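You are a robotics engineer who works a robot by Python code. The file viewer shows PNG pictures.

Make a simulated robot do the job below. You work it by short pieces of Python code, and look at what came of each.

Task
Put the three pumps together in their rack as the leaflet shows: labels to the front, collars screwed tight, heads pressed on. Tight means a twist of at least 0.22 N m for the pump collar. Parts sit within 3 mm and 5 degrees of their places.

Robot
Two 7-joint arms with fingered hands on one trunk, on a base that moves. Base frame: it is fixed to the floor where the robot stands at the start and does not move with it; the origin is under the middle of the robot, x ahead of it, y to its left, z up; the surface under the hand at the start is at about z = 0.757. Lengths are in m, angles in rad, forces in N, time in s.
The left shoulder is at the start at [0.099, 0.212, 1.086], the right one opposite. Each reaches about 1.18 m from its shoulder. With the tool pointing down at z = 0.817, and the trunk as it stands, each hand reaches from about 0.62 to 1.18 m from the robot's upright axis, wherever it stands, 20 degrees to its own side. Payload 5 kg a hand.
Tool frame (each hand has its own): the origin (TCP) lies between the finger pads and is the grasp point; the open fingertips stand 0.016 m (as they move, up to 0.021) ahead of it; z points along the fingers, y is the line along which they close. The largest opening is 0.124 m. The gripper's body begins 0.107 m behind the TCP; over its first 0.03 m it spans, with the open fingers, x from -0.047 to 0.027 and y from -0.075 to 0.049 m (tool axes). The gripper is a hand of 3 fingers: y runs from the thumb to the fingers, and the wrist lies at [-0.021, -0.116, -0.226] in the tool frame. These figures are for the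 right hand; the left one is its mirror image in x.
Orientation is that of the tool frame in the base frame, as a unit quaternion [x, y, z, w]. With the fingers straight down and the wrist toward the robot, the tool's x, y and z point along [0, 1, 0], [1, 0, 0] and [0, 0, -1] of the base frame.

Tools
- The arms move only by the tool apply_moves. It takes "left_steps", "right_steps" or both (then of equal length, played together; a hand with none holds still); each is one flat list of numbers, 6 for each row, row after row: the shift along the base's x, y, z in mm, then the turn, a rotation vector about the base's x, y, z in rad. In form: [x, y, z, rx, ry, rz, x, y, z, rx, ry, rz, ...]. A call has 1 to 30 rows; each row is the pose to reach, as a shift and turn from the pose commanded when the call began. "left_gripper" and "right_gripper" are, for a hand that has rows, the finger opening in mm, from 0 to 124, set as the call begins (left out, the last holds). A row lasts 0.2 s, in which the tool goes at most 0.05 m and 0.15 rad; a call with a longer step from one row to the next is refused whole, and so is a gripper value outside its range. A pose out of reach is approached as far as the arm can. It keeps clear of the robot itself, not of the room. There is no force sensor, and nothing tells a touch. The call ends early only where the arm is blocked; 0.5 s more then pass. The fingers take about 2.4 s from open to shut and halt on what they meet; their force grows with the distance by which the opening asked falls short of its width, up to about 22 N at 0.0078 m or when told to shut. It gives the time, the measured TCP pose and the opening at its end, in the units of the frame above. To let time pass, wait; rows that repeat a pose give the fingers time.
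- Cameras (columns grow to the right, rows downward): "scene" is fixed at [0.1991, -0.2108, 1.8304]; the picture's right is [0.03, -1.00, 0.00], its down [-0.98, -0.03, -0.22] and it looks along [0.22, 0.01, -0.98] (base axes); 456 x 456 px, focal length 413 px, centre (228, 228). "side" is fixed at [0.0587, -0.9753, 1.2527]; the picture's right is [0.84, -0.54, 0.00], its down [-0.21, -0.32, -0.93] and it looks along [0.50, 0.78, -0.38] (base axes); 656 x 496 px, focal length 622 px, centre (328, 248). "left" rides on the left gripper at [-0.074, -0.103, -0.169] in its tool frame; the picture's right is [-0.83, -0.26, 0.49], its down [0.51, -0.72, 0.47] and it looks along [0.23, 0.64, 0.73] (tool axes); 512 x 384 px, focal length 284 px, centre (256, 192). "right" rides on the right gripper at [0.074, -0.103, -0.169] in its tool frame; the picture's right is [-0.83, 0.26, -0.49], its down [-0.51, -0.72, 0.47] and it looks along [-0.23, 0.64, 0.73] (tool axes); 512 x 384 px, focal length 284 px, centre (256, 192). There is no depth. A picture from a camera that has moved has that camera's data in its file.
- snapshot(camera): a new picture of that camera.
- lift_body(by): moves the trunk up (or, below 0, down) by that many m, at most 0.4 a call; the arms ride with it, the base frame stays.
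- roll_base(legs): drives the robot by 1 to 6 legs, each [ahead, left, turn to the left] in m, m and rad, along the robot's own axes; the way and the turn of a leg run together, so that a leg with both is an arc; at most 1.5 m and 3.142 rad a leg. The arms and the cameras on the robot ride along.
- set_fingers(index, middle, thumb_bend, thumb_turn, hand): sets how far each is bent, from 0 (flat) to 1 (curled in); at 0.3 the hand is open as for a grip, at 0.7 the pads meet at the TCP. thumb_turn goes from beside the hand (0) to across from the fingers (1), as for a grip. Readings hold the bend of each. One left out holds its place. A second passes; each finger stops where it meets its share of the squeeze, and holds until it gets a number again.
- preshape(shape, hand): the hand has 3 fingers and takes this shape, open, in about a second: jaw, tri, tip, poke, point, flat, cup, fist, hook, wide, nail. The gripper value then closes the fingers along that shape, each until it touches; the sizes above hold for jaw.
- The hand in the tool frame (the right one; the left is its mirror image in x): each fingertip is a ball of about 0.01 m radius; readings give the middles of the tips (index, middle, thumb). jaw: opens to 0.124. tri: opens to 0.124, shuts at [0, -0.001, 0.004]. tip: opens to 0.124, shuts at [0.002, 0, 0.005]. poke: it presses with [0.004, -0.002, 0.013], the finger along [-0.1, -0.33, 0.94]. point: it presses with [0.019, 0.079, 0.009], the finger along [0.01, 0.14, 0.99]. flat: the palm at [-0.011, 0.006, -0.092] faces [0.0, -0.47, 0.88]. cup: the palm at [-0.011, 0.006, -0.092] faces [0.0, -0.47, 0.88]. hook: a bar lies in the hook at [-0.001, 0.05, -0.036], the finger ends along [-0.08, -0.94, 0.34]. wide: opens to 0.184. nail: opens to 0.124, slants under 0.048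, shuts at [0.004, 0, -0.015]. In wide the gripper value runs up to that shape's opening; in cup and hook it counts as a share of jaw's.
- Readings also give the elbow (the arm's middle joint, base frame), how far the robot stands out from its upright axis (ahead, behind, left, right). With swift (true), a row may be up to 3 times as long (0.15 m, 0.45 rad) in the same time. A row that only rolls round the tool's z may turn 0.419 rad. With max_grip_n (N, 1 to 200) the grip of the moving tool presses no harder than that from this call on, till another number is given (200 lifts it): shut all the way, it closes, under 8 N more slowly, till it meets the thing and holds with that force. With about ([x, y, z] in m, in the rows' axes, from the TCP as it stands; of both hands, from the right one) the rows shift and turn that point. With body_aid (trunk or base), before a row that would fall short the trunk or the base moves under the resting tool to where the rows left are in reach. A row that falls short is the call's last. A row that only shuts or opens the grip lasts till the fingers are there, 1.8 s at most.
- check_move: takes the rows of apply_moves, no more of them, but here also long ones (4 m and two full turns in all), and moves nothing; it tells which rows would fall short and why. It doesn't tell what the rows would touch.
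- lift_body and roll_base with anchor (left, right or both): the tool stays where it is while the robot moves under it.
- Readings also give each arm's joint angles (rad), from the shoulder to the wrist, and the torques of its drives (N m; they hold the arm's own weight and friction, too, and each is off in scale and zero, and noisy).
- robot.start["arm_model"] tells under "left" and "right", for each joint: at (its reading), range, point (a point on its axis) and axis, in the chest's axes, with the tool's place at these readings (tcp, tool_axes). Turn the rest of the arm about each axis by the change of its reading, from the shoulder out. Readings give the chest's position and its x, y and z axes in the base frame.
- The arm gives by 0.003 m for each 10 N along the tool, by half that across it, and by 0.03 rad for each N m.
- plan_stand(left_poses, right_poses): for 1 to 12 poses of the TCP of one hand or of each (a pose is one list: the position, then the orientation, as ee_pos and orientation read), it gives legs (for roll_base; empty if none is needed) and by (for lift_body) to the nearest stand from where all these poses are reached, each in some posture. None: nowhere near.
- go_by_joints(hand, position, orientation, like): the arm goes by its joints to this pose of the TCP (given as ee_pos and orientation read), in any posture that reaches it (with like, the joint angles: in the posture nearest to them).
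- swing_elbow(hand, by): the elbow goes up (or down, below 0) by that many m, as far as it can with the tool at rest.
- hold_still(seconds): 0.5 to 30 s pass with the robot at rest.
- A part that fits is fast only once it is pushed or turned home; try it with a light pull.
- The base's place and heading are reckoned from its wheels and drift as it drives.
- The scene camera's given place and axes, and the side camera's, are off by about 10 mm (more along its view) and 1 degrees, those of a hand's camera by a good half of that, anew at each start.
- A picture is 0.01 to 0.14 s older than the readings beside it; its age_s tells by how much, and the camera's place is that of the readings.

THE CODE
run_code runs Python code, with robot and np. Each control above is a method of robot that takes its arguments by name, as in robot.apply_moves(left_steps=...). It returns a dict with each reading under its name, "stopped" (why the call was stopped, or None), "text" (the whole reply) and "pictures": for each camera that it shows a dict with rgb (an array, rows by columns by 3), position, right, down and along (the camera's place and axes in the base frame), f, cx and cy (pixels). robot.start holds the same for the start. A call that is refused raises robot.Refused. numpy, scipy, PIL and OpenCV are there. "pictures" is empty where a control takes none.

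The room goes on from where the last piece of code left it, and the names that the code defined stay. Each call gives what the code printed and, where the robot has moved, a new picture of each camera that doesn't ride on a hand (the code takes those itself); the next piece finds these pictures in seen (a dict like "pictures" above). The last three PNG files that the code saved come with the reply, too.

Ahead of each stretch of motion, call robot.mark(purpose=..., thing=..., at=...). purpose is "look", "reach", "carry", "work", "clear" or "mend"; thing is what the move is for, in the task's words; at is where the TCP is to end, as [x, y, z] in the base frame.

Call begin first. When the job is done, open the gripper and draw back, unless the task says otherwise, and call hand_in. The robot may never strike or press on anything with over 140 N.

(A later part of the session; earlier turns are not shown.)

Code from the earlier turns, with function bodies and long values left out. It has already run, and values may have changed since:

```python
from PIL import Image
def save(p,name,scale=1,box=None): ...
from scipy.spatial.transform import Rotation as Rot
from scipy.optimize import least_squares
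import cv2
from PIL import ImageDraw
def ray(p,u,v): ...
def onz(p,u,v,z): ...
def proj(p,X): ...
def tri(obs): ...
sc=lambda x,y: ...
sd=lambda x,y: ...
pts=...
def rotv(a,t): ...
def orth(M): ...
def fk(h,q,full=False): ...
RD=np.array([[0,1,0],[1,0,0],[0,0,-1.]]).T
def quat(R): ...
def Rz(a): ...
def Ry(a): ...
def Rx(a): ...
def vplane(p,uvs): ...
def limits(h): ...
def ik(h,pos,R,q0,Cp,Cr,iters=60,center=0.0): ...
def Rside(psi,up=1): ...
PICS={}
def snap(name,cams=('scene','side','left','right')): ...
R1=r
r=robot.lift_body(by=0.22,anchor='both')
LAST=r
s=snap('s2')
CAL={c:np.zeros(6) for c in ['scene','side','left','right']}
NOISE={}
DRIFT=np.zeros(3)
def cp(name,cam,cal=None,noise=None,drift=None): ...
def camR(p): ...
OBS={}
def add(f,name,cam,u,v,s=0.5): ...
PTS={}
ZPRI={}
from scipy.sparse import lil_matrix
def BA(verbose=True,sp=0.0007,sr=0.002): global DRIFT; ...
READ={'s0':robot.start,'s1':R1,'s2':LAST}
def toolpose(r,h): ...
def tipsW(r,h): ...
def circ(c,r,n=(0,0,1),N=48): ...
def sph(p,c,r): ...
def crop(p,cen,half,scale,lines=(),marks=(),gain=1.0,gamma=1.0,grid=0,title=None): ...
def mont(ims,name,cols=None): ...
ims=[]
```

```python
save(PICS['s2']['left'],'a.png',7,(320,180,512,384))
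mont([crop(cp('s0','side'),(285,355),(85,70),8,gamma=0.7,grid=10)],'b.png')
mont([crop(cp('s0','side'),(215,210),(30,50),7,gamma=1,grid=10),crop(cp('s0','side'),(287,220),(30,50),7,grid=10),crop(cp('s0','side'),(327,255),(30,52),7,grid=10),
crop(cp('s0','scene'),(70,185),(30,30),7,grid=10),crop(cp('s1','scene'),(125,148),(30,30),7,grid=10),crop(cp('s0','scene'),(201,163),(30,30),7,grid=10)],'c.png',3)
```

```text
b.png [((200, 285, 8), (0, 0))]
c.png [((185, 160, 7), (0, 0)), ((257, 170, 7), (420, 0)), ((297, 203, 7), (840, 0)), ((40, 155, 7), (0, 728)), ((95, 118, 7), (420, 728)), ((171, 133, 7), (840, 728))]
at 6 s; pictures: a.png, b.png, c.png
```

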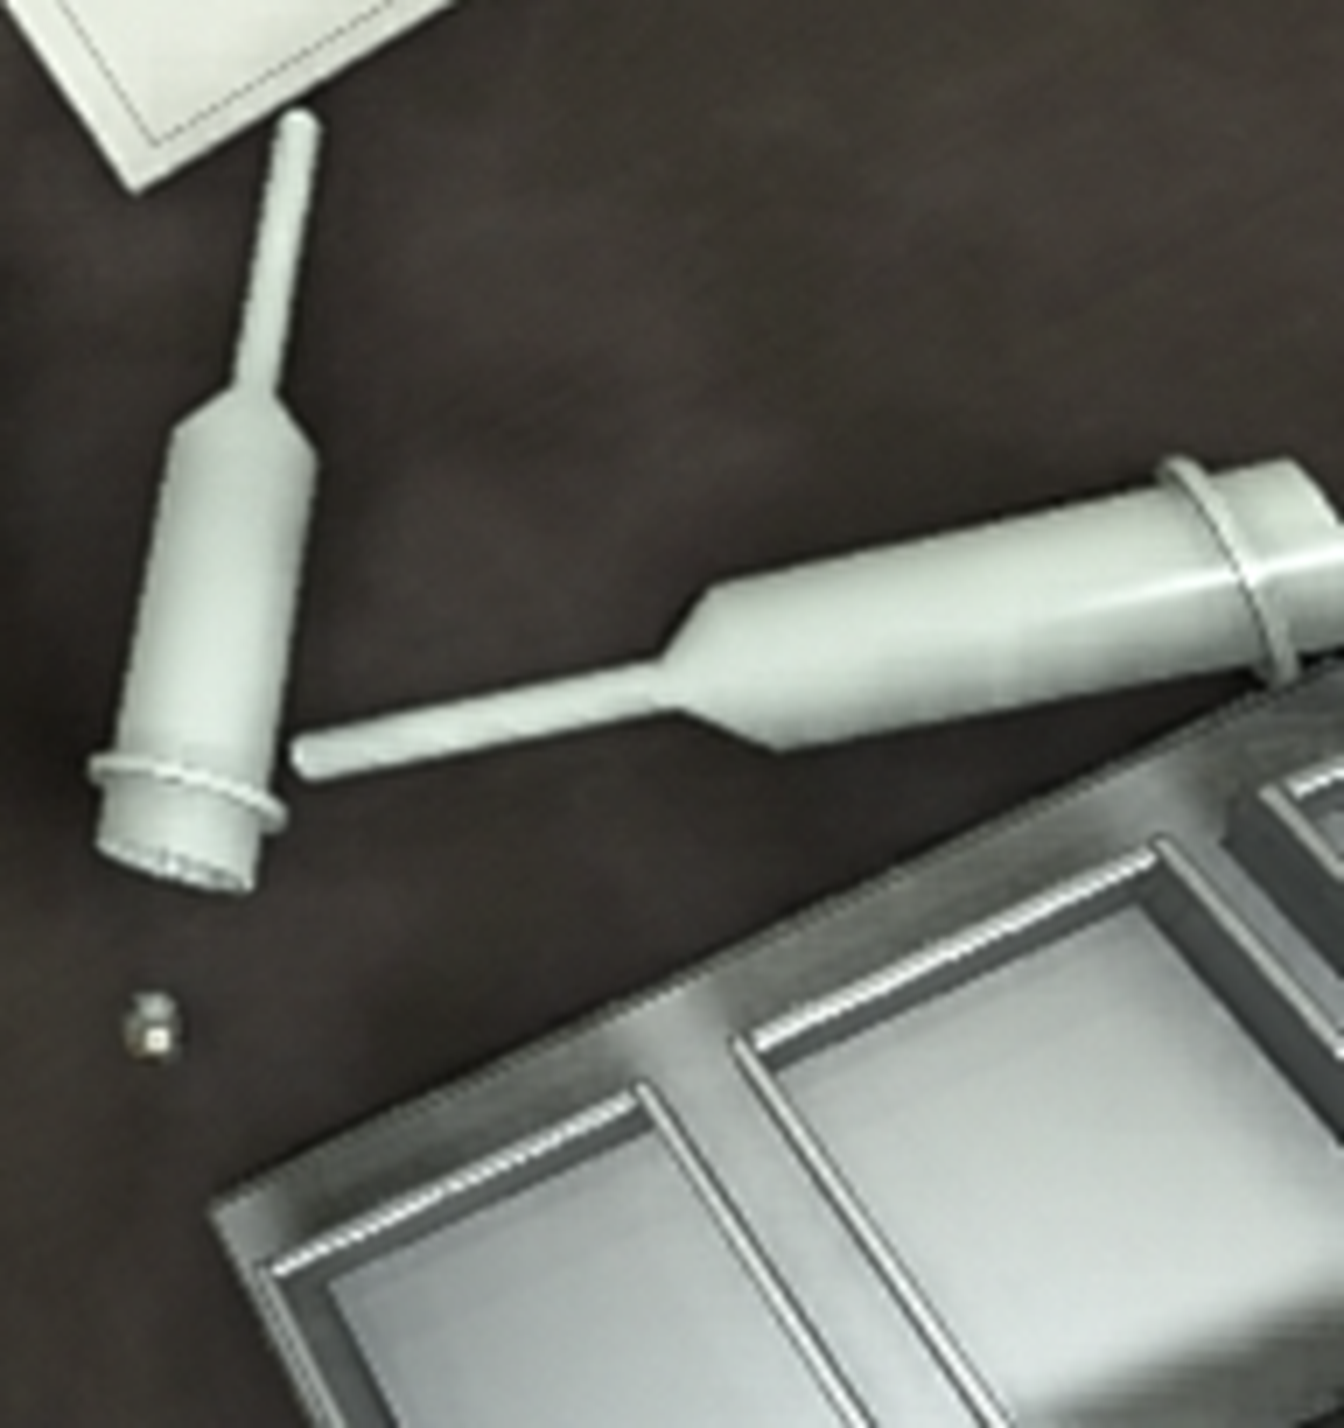

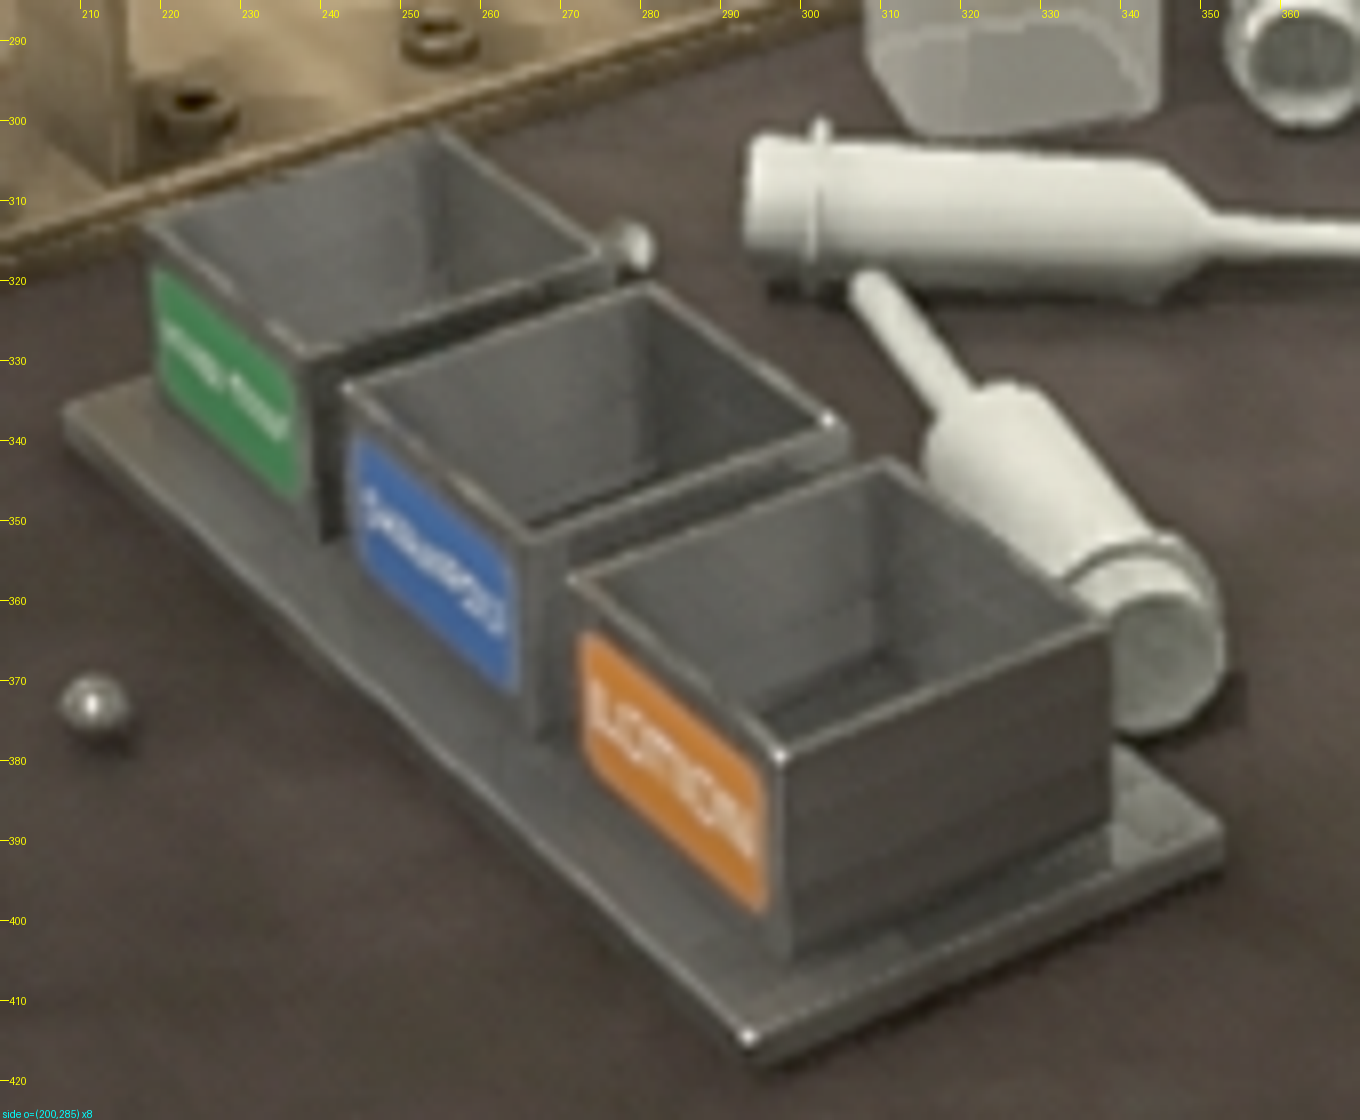

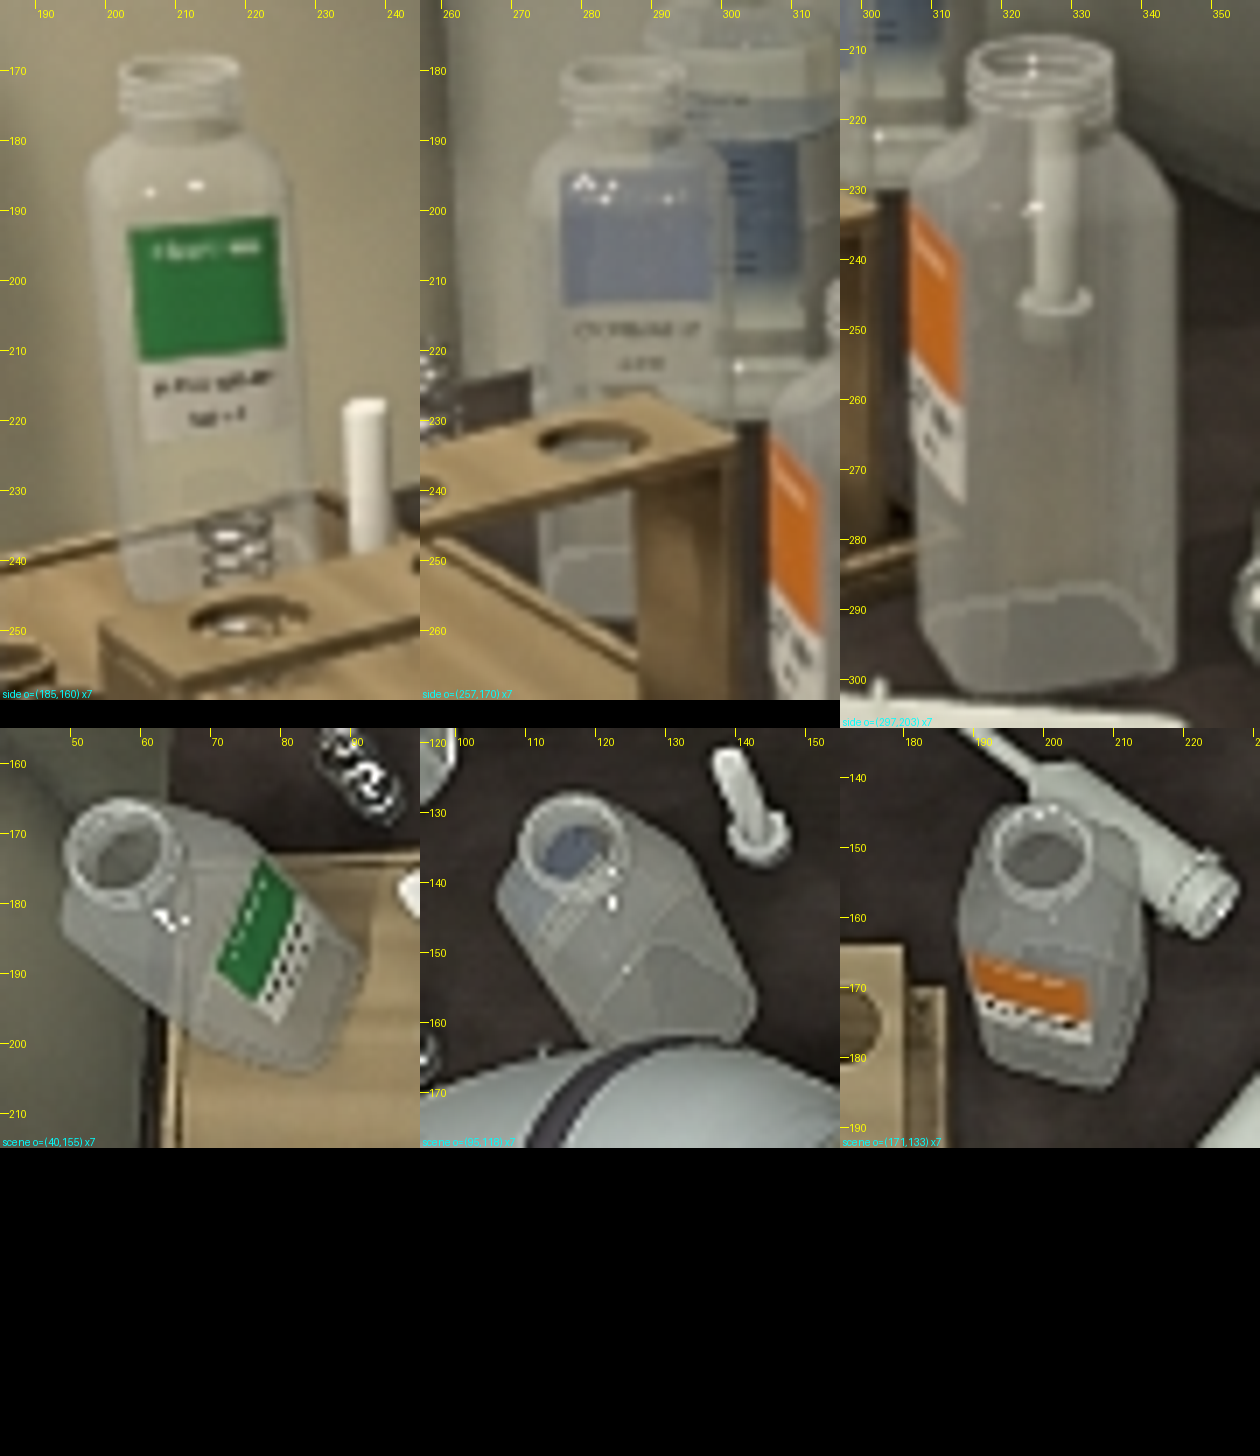

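```python
from scipy.ndimage import map_coordinates, gaussian_filter
def _sm(p):
    return gaussian_filter(p['rgb'].astype(np.float32),(0.6,0.6,0))
def samp(A,uv):
    c=[uv[...,1]-0.5,uv[...,0]-0.5]
    return np.stack([map_coordinates(A[...,k],c,order=1,mode='nearest') for k in range(3)],-1)
def seg(a,b,n=8,t0=0.1,t1=0.9):
    a=np.asarray(a,float);b=np.asarray(b,float);t=np.linspace(t0,t1,n)[:,None];return a+(b-a)*t
def edgefit(model,x0,views,pri,wins=(3,2,1.5,1.5),ming=4,extra=None,sig=0.5,verbose=True):
    """model(x,view,i)-> list of (Nx3 curve, polarity); polarity +1: brighter on left-hand normal, 0: any, 2: bright ridge, -2 dark ridge"""
    x0=np.array(x0,float);x=x0.copy();pri=np.array(pri,float);free=pri>0;As=[_sm(v) for v in views]
    def P(x):
        return [[(proj(v,c[0]),c[1]) for c in model(x,v,i)] for i,v in enumerate(views)]
    for w in wins:
        T=[];Nn=[];W=[];VI=[]
        for i,(A,cs) in enumerate(zip(As,P(x))):
            for uv,pol in cs:
                t=np.gradient(uv,axis=0);t/=np.linalg.norm(t,axis=1)[:,None]+1e-12;n=np.c_[t[:,1],-t[:,0]]
                s=np.arange(-w-.25,w+.26,0.25);q=uv[:,None]+s[None,:,None]*n[:,None]
                if abs(pol)==2:g=np.sign(pol)*(samp(A,q)-0.5*(samp(A,q+1.5*n[:,None])+samp(A,q-1.5*n[:,None]))).mean(-1)
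                else:
                    G=samp(A,q+0.5*n[:,None])-samp(A,q-0.5*n[:,None])
                    g=np.linalg.norm(G,axis=-1)/1.7 if pol==0 else pol*G.mean(-1)
                j=g[:,1:-1].argmax(1)+1;k=np.arange(len(j));a,b,c=g[k,j-1],g[k,j],g[k,j+1]
                ok=(b>=a)&(b>=c)&(b>ming)&(uv[:,0]>2)&(uv[:,1]>2)&(uv[:,0]<A.shape[1]-2)&(uv[:,1]<A.shape[0]-2)
                if 'mask' in views[i]:
                    ok&=views[i]['mask'][np.clip(uv[:,1].astype(int),0,A.shape[0]-1),np.clip(uv[:,0].astype(int),0,A.shape[1]-1)]
                e=np.clip(g-0.7*b[:,None],0,None)*(np.abs(s[None]-s[j][:,None])<=1.3);so=(e*s[None]).sum(1)/(e.sum(1)+1e-9)
                T.append(uv+so[:,None]*n);Nn.append(n);W.append(ok*np.clip(b/(3*ming),0,1));VI.append(np.full(len(uv),i))
        T=np.vstack(T);Nn=np.vstack(Nn);W=np.concatenate(W);VI=np.concatenate(VI)
        def res(y):
            z=x.copy();z[free]=y*pri[free]+x0[free]
            uv=np.vstack([c[0] for cs in P(z) for c in cs])
            out=[((uv-T)*Nn).sum(1)*W/sig,y]
            if extra:out.append(extra(z))
            return np.concatenate(out)
        y=(x-x0)[free]/pri[free]
        for it in range(4):
            r0=res(y);J=np.array([(res(y+1e-3*e)-r0)/1e-3 for e in np.eye(len(y))]).T
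            ww=np.ones(len(r0));ww[:len(W)]=1/np.sqrt(1+(r0[:len(W)]/(1.0 if w<=2 else 2.5))**2)
            H=(J*ww[:,None]**2).T@J;y=y-np.linalg.solve(H,J.T@(r0*ww**2))
        x[free]=y*pri[free]+x0[free]
    rr=res(y)[:len(W)]*sig;sd_=np.zeros(len(x));sd_[free]=np.sqrt(np.diag(np.linalg.inv(H)))*pri[free]
    if verbose:print('fit',[(int((W[VI==i]>0).sum()),int((VI==i).sum()),round(float(np.median(np.abs(rr[(VI==i)&(W>0)]))),2) if (W[VI==i]>0).any() else None) for i in range(len(views))])
    return x,sd_,[T[(VI==i)&(W>0)] for i in range(len(views))]
def unit(v):v=np.asarray(v,float);return v/np.linalg.norm(v)
def silpts(p,c,d,r):
    "the two outline points of a circle (centre c, axis d, radius r) of a cylinder: (left,right)"
    v=p['position']-c;v=v-d*(v@d);D=np.linalg.norm(v);a=v/D;b=np.cross(d,a);k=min(r/D,0.99)
    return c+r*(a*k+b*np.sqrt(1-k*k)),c+r*(a*k-b*np.sqrt(1-k*k))
def sil(p,o,d,s0,r0,s1,r1,n=8,pol=1,t0=.1,t1=.9):
    a=silpts(p,o+d*s0,d,r0);b=silpts(p,o+d*s1,d,r1);out=[]
    for k in(0,1):
        L=seg(a[k],b[k],n,t0,t1);uv=proj(p,L[[0,-1]]);t=uv[1]-uv[0];nn=np.array([t[1],-t[0]])
        inside=np.sign(nn@(proj(p,o+d*(s0+s1)/2)-uv.mean(0)))
        out.append((L,pol*inside))
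    return out
def arc(p,c,d,r,a0,a1,n=10):
    "arc of a circle; angle 0 is toward the camera"
    v=p['position']-c;a=unit(v-d*(v@d));b=np.cross(d,a);t=np.radians(np.linspace(a0,a1,n))
    return c+r*(np.outer(np.cos(t),a)+np.outer(np.sin(t),b))
def endarc(p,c,d,r,out,n=8,pol=1):
    "outer outline of an end face whose outward normal is out*d"
    facing=(p['position']-c)@d*out>0
    L=arc(p,c,d,r,*((115,245) if facing else(-65,65)),n);uv=proj(p,L);m=n//2;t=uv[m]-uv[m-1]
    return (L,pol*np.sign(np.array([t[1],-t[0]])@(proj(p,c-d*out*0.01)-uv[m])))
def dirv(yaw,el):return np.array([np.cos(yaw)*np.cos(el),np.sin(yaw)*np.cos(el),np.sin(el)])
def body_curves(p,o,d,sh,tube=True):
    top,rb,Lb,Lc,rt,Lt=sh
    c=sil(p,o,d,0.004,rb,Lb,rb,10)+sil(p,o,d,Lb,rb,Lc,rt,3,t0=.3,t1=.7)+sil(p,o,d,-top,rb,-0.004,rb,3,t0=.25,t1=.6)+[endarc(p,o-d*top,d,rb,-1)]
    if tube:c+=sil(p,o,d,Lc,rt,Lt,rt,10)+[endarc(p,o+d*Lt,d,rt*0.8,1,4)]
    return c
VB=[cp('s0','scene'),cp('s0','side'),cp('s2','left'),cp('s2','right'),cp('s0','right'),cp('s0','left')]
tops=[tri([(VB[0],40+1103/6,100+348/6),(VB[1],60+1213/4,140+608/4),(VB[3],41/2,95/2)])[0],tri([(VB[0],40+1083/6,100+622/6),(VB[1],293.5,309.5),(VB[2],320+175/7,180+865/7)])[0],tri([(VB[0],40+1485/6,100+690/6),(VB[1],343.5,367.5)])[0]]
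x0=[]
for t,k in zip(tops,['tip1','tip2','tip3']):
    d=unit(PTS[k]-t);print(t,np.linalg.norm(PTS[k]-t));x0+=list(t+d*0.014)+[np.arctan2(d[1],d[0]),np.arcsin(d[2])]
x0+=[0.014,0.0125,0.064,0.076,0.0035,0.137]
def m(x,v,i):
    out=[]
    for b in range(3):
        if i==5 and b>0:continue
        out+=body_curves(v,x[5*b:5*b+3],dirv(*x[5*b+3:5*b+5]),x[15:])
    return out
x,s,T=edgefit(m,x0,VB,[.003,.003,.003,.03,.03]*3+[0,.002,.005,.005,.001,.005],ming=8)
print(x[:15].reshape(3,5),x[15:],s[15:]);BODY=x[:15].reshape(3,5).copy();BSH=x[15:].copy()
def bodylines(p,o,d):return [c[0] for c in body_curves(p,o,d,BSH)]+[circ(o,0.016,d)]
def bl(v):return sum([bodylines(v,b[:3],dirv(*b[3:])) for b in BODY],[])
mont([crop(VB[0],(235,175),(60,55),5,bl(VB[0])),crop(VB[1],(345,320),(60,62),5,bl(VB[1])),crop(VB[2],(400,255),(112,65),3,bl(VB[2])),crop(VB[4],(55,210),(55,125),3,bl(VB[4]))],'a.png',2)
```

```text
[ 0.6328 -0.2024  0.7751] 0.15490061261364968
[ 0.5001 -0.1946  0.7775] 0.1584579496086225
[ 0.4747 -0.3755  0.7731] 0.15641486849424632
fit [(189, 192, 0.26), (143, 192, 0.18), (169, 192, 0.2), (111, 192, 0.32), (152, 192, 0.33), (50, 64, 0.21)]
[[ 0.6398 -0.1942  0.7745  0.9014 -0.0392]
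 [ 0.512  -0.2007  0.7732 -0.6285 -0.0563]
 [ 0.4777 -0.3624  0.7725  1.3447 -0.045 ]] [0.014  0.0139 0.0695 0.0812 0.0041 0.145 ] [0.     0.     0.0005 0.0005 0.0001 0.0002]
a.png [((175, 120, 5), (0, 0)), ((285, 258, 5), (672, 0)), ((288, 190, 3), (0, 750)), ((0, 85, 3), (672, 750))]
at 6 s; pictures: a.png
```

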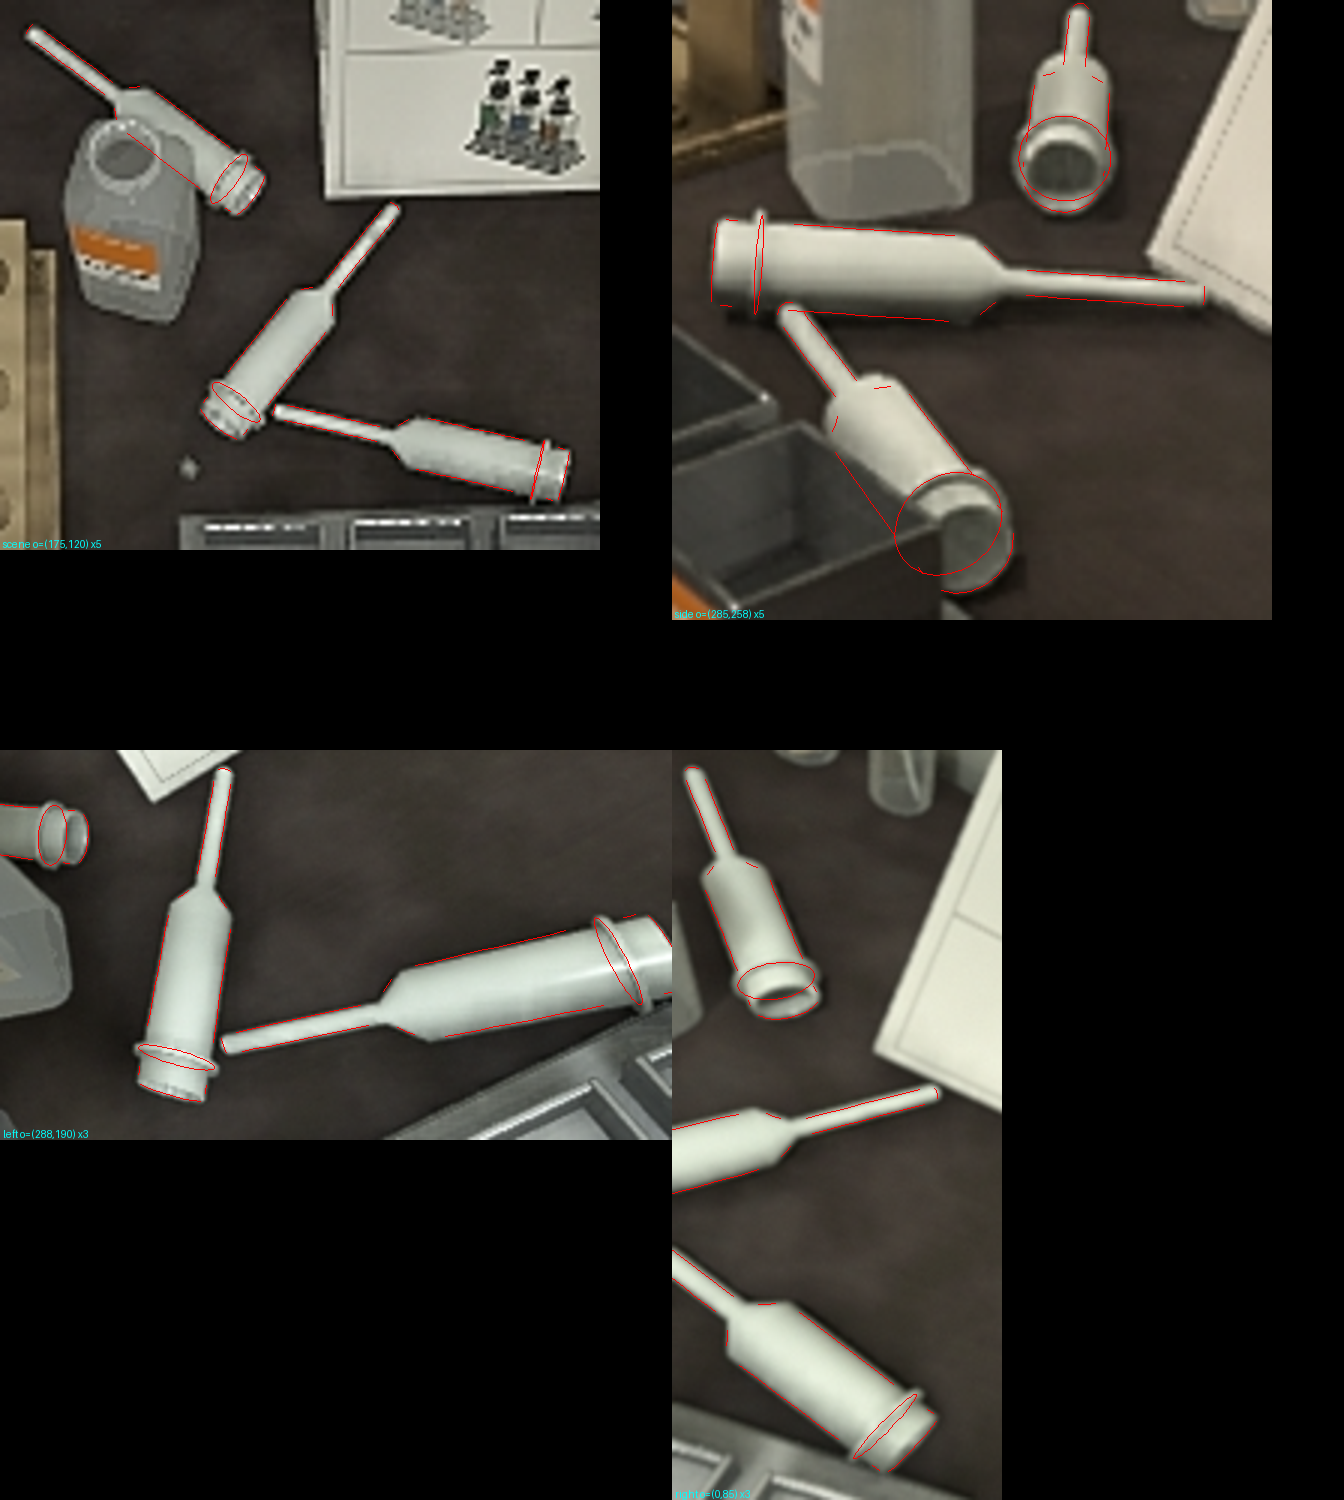

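```python
for f,(x_,y_) in {'gFL':(152,225),'gFR':(306,357),'gBR':(605,255),'gBL':(436,128),'bFL':(348,387),'bFR':(525,538),'bBR':(835,422),'bBL':(650,287),'oFL':(572,578),'oFR':(780,755),'oBR':(1103,622),'oBL':(886,462),'rackFL':(67,410),'rackFR':(747,1037),'rackBR':(1218,828)}.items():add(f,'s0','side',200+x_/8,285+y_/8,0.5)
for f,(x_,y_) in {'gBL':(262,1270),'gBR':(640,1088),'bBL':(738,1040),'bBR':(1160,842),'oBL':(1265,790),'rackBL':(212,1212),'ballmid':(152,1026)}.items():add(f,'s2','left',320+x_/7,180+y_/7,0.5)
def rackpt(x,f):
    cx,cy,yaw,pitch,hw,zt,px,py,zp=x
    R=rotv([0,0,1],yaw)
    if f.startswith('rack'):l=[(-1 if f[4]=='F' else 1)*px,(1 if f[5]=='L' else -1)*py,zp]
    else:l=[(-1 if f[1]=='F' else 1)*hw,{'g':1,'b':0,'o':-1}[f[0]]*pitch+(1 if f[2]=='L' else -1)*hw,zt]
    return R@l+[cx,cy,0]
RF=[a+b for a in['g','b','o','rack'] for b in['FL','FR','BL','BR']]
def fitrack():
    def res(x):return np.concatenate([(proj(cp(*k),rackpt(x,f))-o[:2])/o[2] for f in RF for k,o in OBS.get(f,{}).items()])
    s=least_squares(res,[.41,-.295,.055,.075,.03,.80,.047,.12,.763],loss='soft_l1',x_scale=0.001);print(s.x,np.abs(s.fun).max());return s.x
RK=fitrack()
def racklines():return [np.array([rackpt(RK,a+b) for b in['FL','FR','BR','BL','FL']]) for a in['g','b','o','rack']]
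def rsq(w,rc,N=6):
    out=[]
    for k,(sx,sy) in enumerate([(1,1),(-1,1),(-1,-1),(1,-1)]):
        t=np.linspace(0,np.pi/2,N)+k*np.pi/2;out.append(np.c_[sx*(w-rc)+rc*np.cos(t),sy*(w-rc)+rc*np.sin(t)])
    return np.vstack(out)
UP=np.array([0,0,1.])
def bottle_curves(p,o,R,sh,label=True,bottom=True,zs=(0.01,0.115)):
    "o: centre of the base; R: axes, label on local -x"
    w,rc,H,rn,lw,l0,l1=sh
    Q=rsq(w,rc,10);Q3=np.c_[Q,np.zeros(len(Q))]
    c=R.T@(p['position']-o);v=Q-c[:2];ang=np.arctan2(v[:,0]*(-c[1])-v[:,1]*(-c[0]),v@(-c[:2]))
    out=[]
    for j in(ang.argmin(),ang.argmax()):out.append((seg(Q3[j]+[0,0,zs[0]],Q3[j]+[0,0,zs[1]],14,0,1)@R.T+o,0))
    if bottom:
        for k in range(4):
            a,b=Q3[10*k+9],Q3[(10*k+10)%40];n=unit((a+b)/2)
            if (c-(a+b)/2)@n>0.02:out.append((seg(a,b,6,0,1)@R.T+o,0))
    if label and c[0]<-0.06:
        L=[[-w,lw,l0],[-w,-lw,l0],[-w,-lw,l1],[-w,lw,l1]]
        for k in range(4):out.append((seg(L[k],L[(k+1)%4],6,.15,.85)@R.T+o,0))
    out.append((arc(p,o+R[:,2]*H,R[:,2],rn,100,260,10),0))
    return out
BSHP=np.array([0.026,0.008,0.157,0.017,0.02,0.082,0.115])
x0=[*PTS['neck_gr'][:2],0.7655,np.radians(68),*PTS['neck_bl'][:2],0.757,np.radians(-140),*PTS['neck_or'][:2],0.757,np.radians(-11),*BSHP]
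VV=[cp('s0','scene'),cp('s0','side'),cp('s2','left'),cp('s2','scene')]
def m(x,v,i):
    out=[]
    for b in range(3):
        if (i,b) in[(2,0),(2,1),(3,0),(3,2)]:continue
        out+=bottle_curves(v,x[4*b:4*b+3],rotv(UP,x[4*b+3]),x[12:],bottom=not(i==1 and b==0))
    return out
x,s,T=edgefit(m,x0,VV,[.003,.003,.002,.1,.003,.003,.0005,.1,.003,.003,.0005,.1,.002,.002,.003,.002,.002,.005,.005],wins=(3,2,2,1.5,1.5))
BOT=x[:12].reshape(3,4).copy();BSHP=x[12:].copy();print(BOT,np.degrees(BOT[:,3]),BSHP,s)
def botlines(p,o,R):
    Q=rsq(BSHP[0],BSHP[1]);Q=np.vstack([Q,Q[:1]])
    return [c[0] for c in bottle_curves(p,o,R,BSHP)]+[(np.c_[Q,np.zeros(len(Q))]@R.T+o,(0,255,255)),(circ(o+R[:,2]*BSHP[2],BSHP[3],R[:,2]),(0,255,255))]
def bl(v):return sum([botlines(v,b[:3],rotv(UP,b[3])) for b in BOT],[])+racklines()
mont([crop(VV[0],(135,165),(90,50),6,bl(VV[0]))],'a.png');mont([crop(VV[1],(275,235),(85,75),6,bl(VV[1]))],'b.png');mont([crop(VV[2],(370,290),(142,94),4,bl(VV[2])),crop(VV[0],(257,238),(55,25),8,bl(VV[0]))],'c.png',1)
```

```text
[ 0.4101 -0.2942  0.0543  0.078   0.0313  0.8045  0.0464  0.1211  0.7643] 1.6372522727780279
fit [(190, 198, 0.15), (161, 186, 0.16), (66, 74, 0.29), (50, 50, 0.08)]
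[[ 0.5284  0.1858  0.7665  1.2848]
 [ 0.632   0.0568  0.7571 -2.155 ]
 [ 0.5935 -0.1458  0.7571 -0.2591]] [  73.6121 -123.4737  -14.8476] [0.028  0.0098 0.1565 0.018  0.0213 0.0774 0.1174] [0.0003 0.0003 0.0005 0.0086 0.0003 0.0002 0.0004 0.0125 0.0002 0.0002 0.0003 0.0059 0.0002 0.0007 0.0004 0.0003 0.0002 0.0005 0.0005]
a.png [((45, 115, 6), (0, 0))]
b.png [((190, 160, 6), (0, 0))]
c.png [((228, 196, 4), (0, 0)), ((202, 213, 8), (0, 752))]
at 6 s; pictures: a.png, b.png, c.png
```

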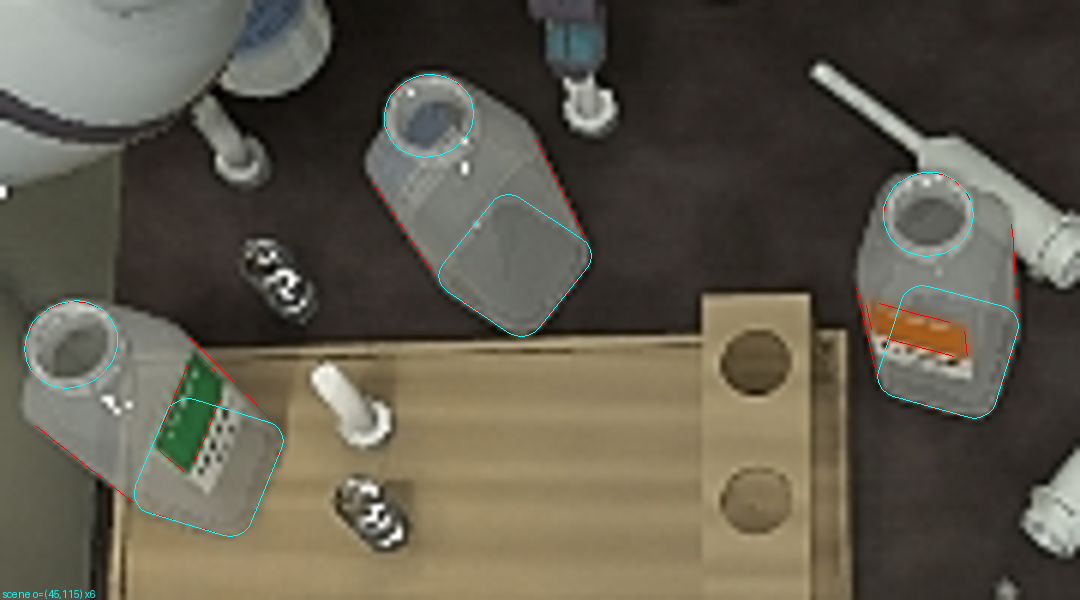

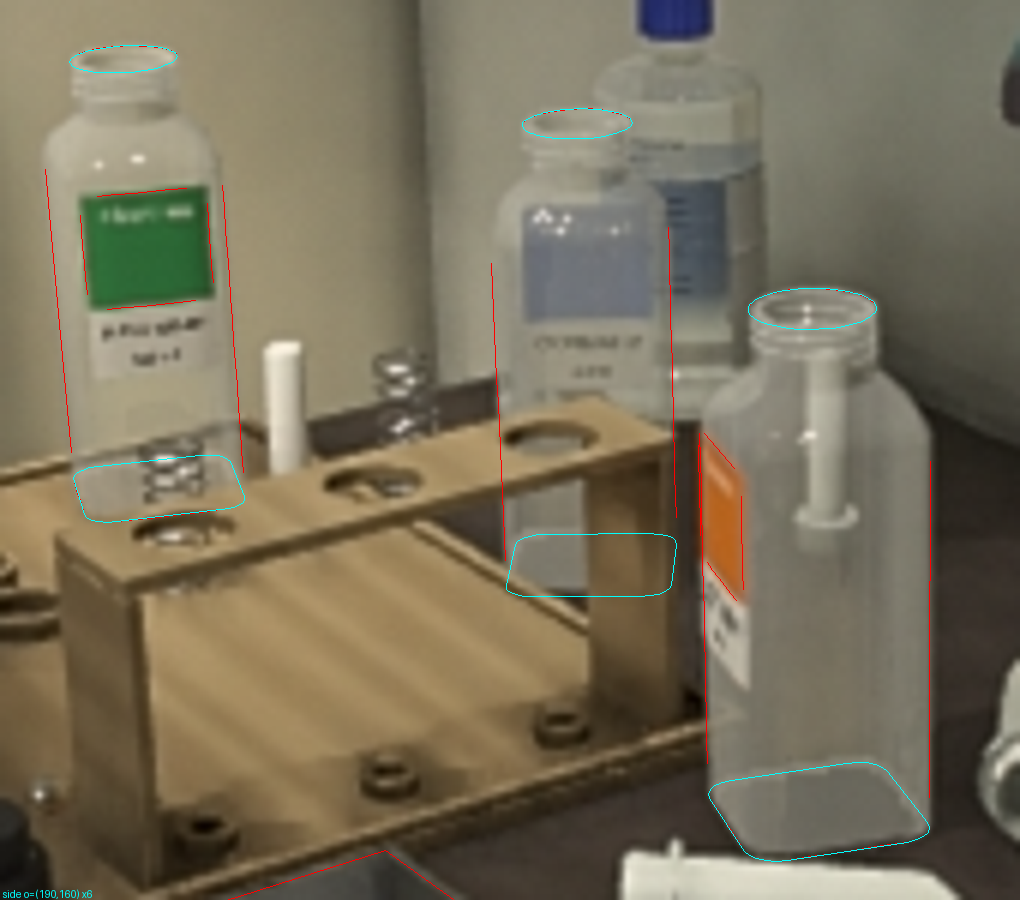

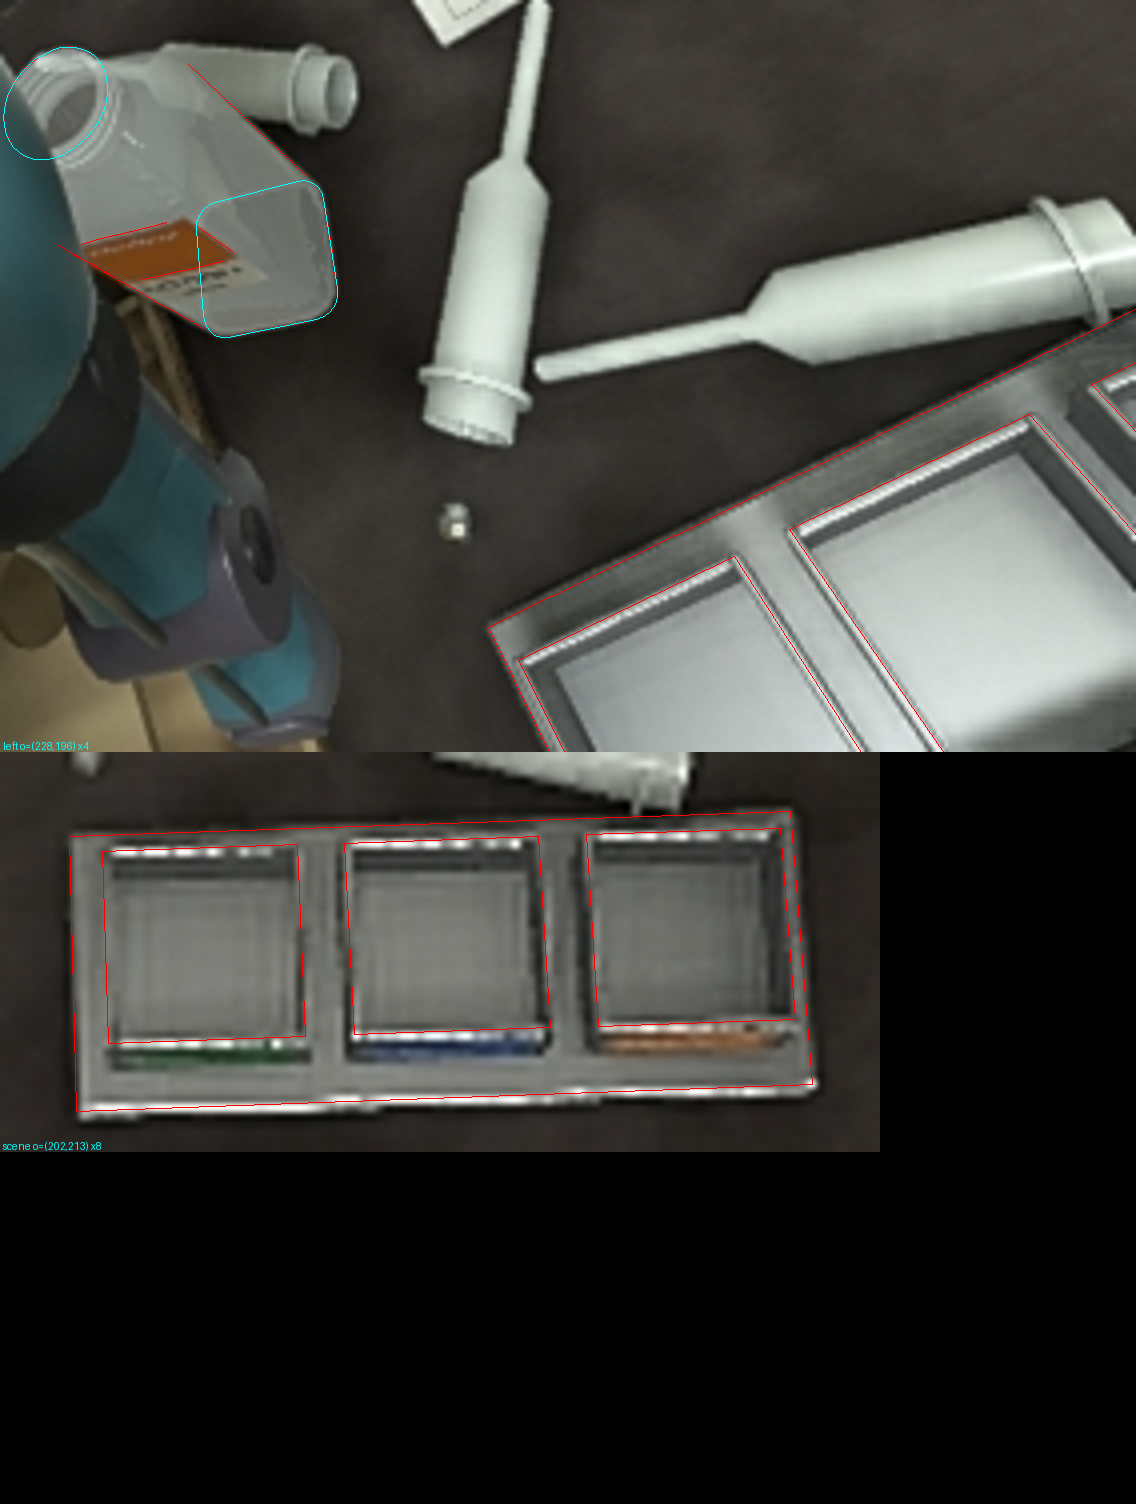

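```python
def ontool(p,u,v,r,h,ax,val):
    P_,R=toolpose(r,h);o=R.T@(p['position']-P_);d=R.T@ray(p,u,v);return o+d*(val-o[ax])/d[ax]
v=cp('s2','side')
for n,(u,w,xx) in {'midPIP':(960,343,-.026),'midDIP':(951,432,-.026),'idxPIP':(863,352,0.0),'idxDIP':(878,420,0),'thMCP':(653,350,-.012),'thIP':(622,468,-.011),'midbase':(880,240,-.016),'thbase':(657,200,0)}.items():print(n,ontool(v,u/2,w/2,LAST,'right',0,xx))
# rectify the side picture on to the tool's y-z plane
def rect(p,o,ex,ey,w,h,res):
    gx,gy=np.meshgrid((np.arange(w)+.5)*res,(np.arange(h)+.5)*res);X=o+gx[...,None]*ex+gy[...,None]*ey
    uv=proj(p,X).astype(np.float32)-0.5
    return cv2.remap(p['rgb'],uv[...,0],uv[...,1],cv2.INTER_CUBIC),uv
P_,R=toolpose(LAST,'right')
a,_=rect(v,P_+R@[-0.008,-0.15,-0.22],R[:,1],R[:,2],1040,1000,0.00025)
im=Image.fromarray((255*(a/255.)**0.7).astype(np.uint8));d=ImageDraw.Draw(im)
for k in range(0,1040,80):d.line([(k+40,0),(k+40,1000)],fill=(255,255,0));d.text((k+42,2),str(int(-140+k/4)),fill=(255,0,0))
for k in range(0,1000,80):d.line([(0,k),(1040,k)],fill=(255,255,0));d.text((2,k+2),str(int(-220+k/4)),fill=(255,0,0))
im.save('a.png')
```

```text
midPIP [-0.026   0.0794 -0.0461]
midDIP [-0.026   0.0787 -0.0107]
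idxPIP [ 0.      0.0544 -0.0406]
idxDIP [ 0.      0.0645 -0.0111]
thMCP [-0.012  -0.0495 -0.06  ]
thIP [-0.011  -0.0617 -0.0205]
midbase [-0.016   0.0448 -0.087 ]
thbase [-0.     -0.0398 -0.1065]
at 6 s; pictures: a.png
```

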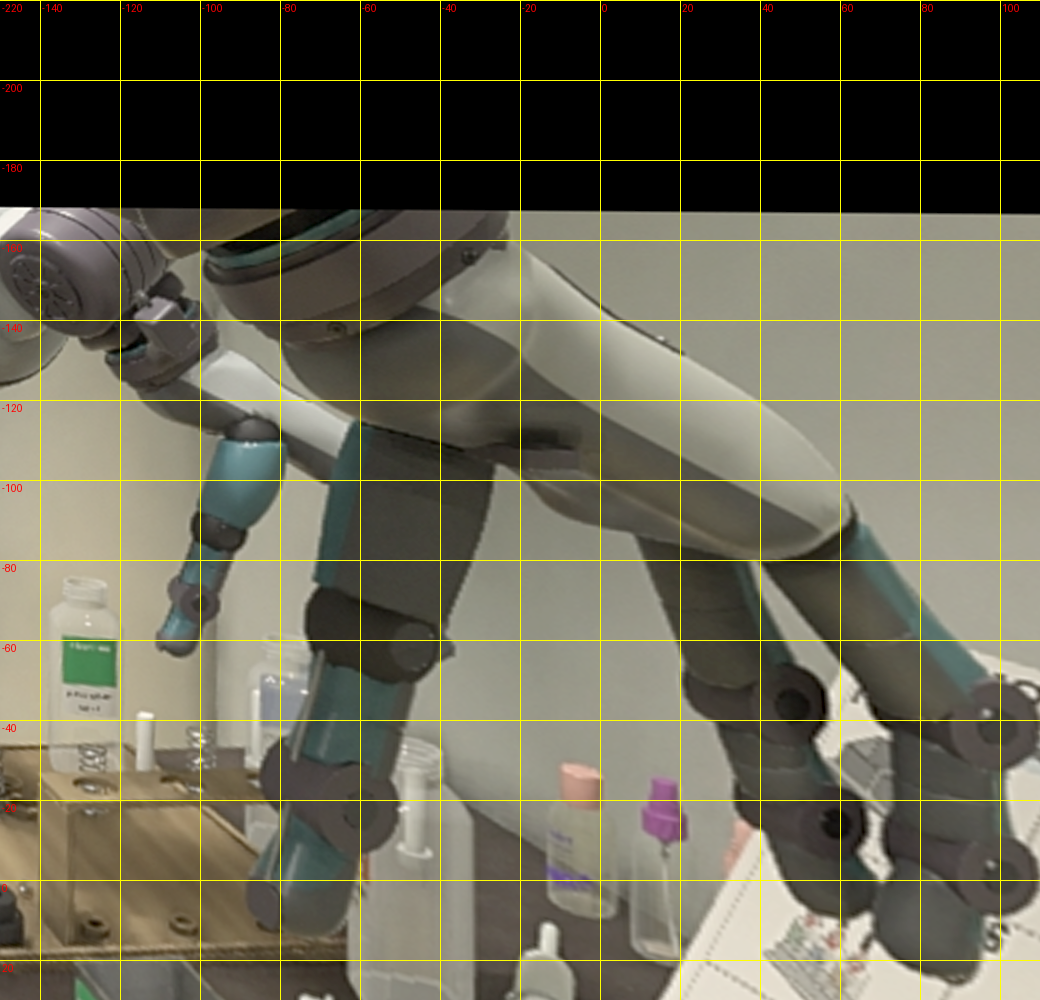

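```python
from scipy.spatial.transform import Slerp
CMD={'left':(np.array([0.5044,-0.1862,0.9990]),Rz(-0.1)@RD),'right':(np.array([0.326,-0.634,1.0795]),Rz(-0.1)@RD)}
LOG=[]
def rv(R):return Rot.from_matrix(R).as_rotvec()
def plan(h,wps,v=0.042,w=0.13,n=None,sm=2.0,start=None):
    "wps: (pos,R[,v]) ; returns one pose a row, corners rounded, eased at both ends"
    P=[(start or CMD[h])[0]];Rs=[(start or CMD[h])[1]];T=[0.]
    for wp in wps:
        p=np.array(wp[0],float);R=Rs[-1] if wp[1] is None else wp[1];vv=wp[2] if len(wp)>2 else v
        T.append(T[-1]+max(np.linalg.norm(p-P[-1])/vv,np.linalg.norm(rv(R@Rs[-1].T))/w,1e-3));P.append(p);Rs.append(R)
    P=np.array(P);T=np.array(T);sl=Slerp(T,Rot.from_matrix(np.array(Rs)))
    sm=min(sm,T[-1]);tot=T[-1]+sm;N=max(int(np.ceil(tot-1e-6)),n or 1);out=[]
    for k in range(1,N+1):
        t=np.clip(k*tot/N-np.linspace(0,sm,15),0,T[-1])
        out.append((np.array([np.interp(t,T,P[:,i]).mean() for i in range(3)]),sl(t).mean().as_matrix()))
    out[-1]=(P[-1].copy(),Rs[-1].copy());return out
def rows(h,poses):
    p0,R0=CMD[h];out=[];prev=np.zeros(3)
    for p,R in poses:
        r=rv(R@R0.T);a=np.linalg.norm(r)
        if a>1.5:
            alt=r*(a-2*np.pi)/a
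            if np.linalg.norm(alt-prev)<np.linalg.norm(r-prev):r=alt
        prev=r;out+=[float(x) for x in np.r_[(p-p0)*1000,r]]
    return out
def chest(r=None):
    r=r or LAST;return np.array(r['chest position']),orth(np.array(r['chest axes']).T)
def simq(h,poses,every=3,q=None,center=0.0):
    C,Cr_=chest();q=np.array(LAST[h+'_joint angles']) if q is None else q
    for k,(p,R) in enumerate(poses):
        q,e,m_,el=ik(h,p,R,q,C,Cr_,20,center)
        if every and(k%every==every-1 or k==len(poses)-1):print(h[0],k,np.round(p,3),np.round(q,2),'err',round(e,3),'marg',round(m_,2),'elb',np.round(el,2))
    return q
def _args(L,Rr):
    n=max(len(L or []),len(Rr or []));a={}
    for h,ps in(('left',L),('right',Rr)):
        if ps:a[h+'_steps']=rows(h,list(ps)+[ps[-1]]*(n-len(ps)))
    return a
def check(L=None,R=None):
    r=robot.check_move(**_args(L,R));print('check',len(L or []),len(R or []),r['text']);return r
def report(r,hs=('left','right')):
    for h in hs:
        p,R=toolpose(r,h)
        print(h,'t',r['time_s'],'pos',p,'dev mm',np.round((p-CMD[h][0])*1000,1),'mrad',np.round(rv(R@CMD[h][1].T)*1000),'w',r[h+'_gripper_width'],'q',r[h+'_joint angles'],'elb',r[h+'_elbow'])
        print('   tips',r[h+'_fingertips'],'bend',r[h+'_bend'],'tq',r[h+'_joint torques'])
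    if r['stopped']:print('STOPPED',r['stopped'],r['text'][:600])
def run(L=None,R=None,lg=None,rg=None,quiet=False,**kw):
    global LAST
    a=_args(L,R)
    if lg is not None:a['left_gripper']=float(lg)
    if rg is not None:a['right_gripper']=float(rg)
    r=robot.apply_moves(**a,**kw);LAST=r
    for h,ps in(('left',L),('right',R)):
        if ps:CMD[h]=(ps[-1][0].copy(),ps[-1][1].copy())
    LOG.append((r['time_s'],{h:(CMD[h],toolpose(r,h)) for h in CMD},{k:v for k,v in r.items() if k!='pictures'}))
    if not quiet or r['stopped']:report(r,[h for h,ps in(('left',L),('right',R)) if ps])
    if not r['text'].startswith('time_s'):print('TEXT',r['text'][:400])
    return r
def shot(name,cams=('scene','side','left','right')):
    READ[name]=LAST;s=snap(name,cams);s['cmd']=dict(CMD);return s
def TD(psi,roll=0,pitch=0):
    "tool down, yaw psi; roll>0 leans the hand's top toward the fingers' side; pitch>0 leans it toward tool +x"
    return Rz(psi)@Ry(roll)@Rx(-pitch)@RD
d3=dirv(*BODY[2,3:]);g3=BODY[2,:3]+d3*0.037;psi3=np.degrees(BODY[2,3])-90;print(g3,psi3)
Rg3=TD(psi3,7)
PR=plan('right',[(g3+[0.0,-0.04,0.17],Rg3),(g3+[0.006,0,0.085],Rg3)])
Rgr=TD(np.degrees(BOT[0,3])-90)
PL=plan('left',[((0.525,0.15,1.01),Rgr),((BOT[0,0],BOT[0,1],0.965),Rgr)],n=len(PR))
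simq('right',PR);simq('left',PL);check(PL,PR)
```

```text
[ 0.486  -0.3264  0.7709] -12.952789556818246
r 2 [ 0.363 -0.573  1.048] [ 0.67  1.53 -0.37  2.3   1.03 -1.14  0.9 ] err 0.0 marg 0.21 elb [-0.1  -0.86  1.29]
r 5 [ 0.419 -0.479  0.999] [ 0.88  1.03 -0.5   2.22  0.77 -1.57  0.91] err 0.0 marg 0.29 elb [ 0.02 -0.78  1.1 ]
r 8 [ 0.474 -0.386  0.949] [ 1.    0.76 -0.68  2.06  0.58 -1.69  0.99] err 0.0 marg 0.31 elb [ 0.1  -0.7   1.03]
r 11 [ 0.491 -0.331  0.865] [ 0.97  0.64 -0.79  1.94  0.44 -1.62  1.04] err 0.0 marg 0.39 elb [ 0.11 -0.65  0.99]
r 12 [ 0.492 -0.326  0.856] [ 0.96  0.63 -0.8   1.93  0.42 -1.6   1.04] err 0.0 marg 0.4 elb [ 0.11 -0.64  0.99]
l 2 [ 0.509 -0.118  1.001] [ 1.45  0.66 -1.18  2.01  0.68 -1.53  1.12] err 0.0 marg 0.48 elb [0.22 0.31 1.14]
l 5 [ 0.515 -0.008  1.005] [ 1.43  0.89 -1.12  2.03  0.81 -1.33  0.91] err 0.0 marg 0.49 elb [0.15 0.39 1.16]
l 8 [0.522 0.102 1.008] [ 1.4   1.08 -1.08  1.97  0.99 -1.14  0.63] err 0.0 marg 0.54 elb [0.09 0.45 1.2 ]
l 11 [0.528 0.18  0.972] [ 1.34  1.18 -1.09  1.87  1.09 -0.97  0.43] err 0.0 marg 0.64 elb [0.05 0.47 1.2 ]
l 12 [0.528 0.186 0.965] [ 1.33  1.18 -1.09  1.86  1.09 -0.96  0.42] err 0.0 marg 0.65 elb [0.05 0.47 1.2 ]
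check 13 13 every row is in reach
left fingertips at the last pose, as now bent (base frame): [[0.593, 0.157, 0.962], [0.601, 0.18, 0.961], [0.458, 0.205, 0.964]]
right fingertips at the last pose, as now bent (base frame): [[0.562, -0.333, 0.844], [0.557, -0.358, 0.843], [0.422, -0.311, 0.863]]
at 6 s; pictures: scene, side
```

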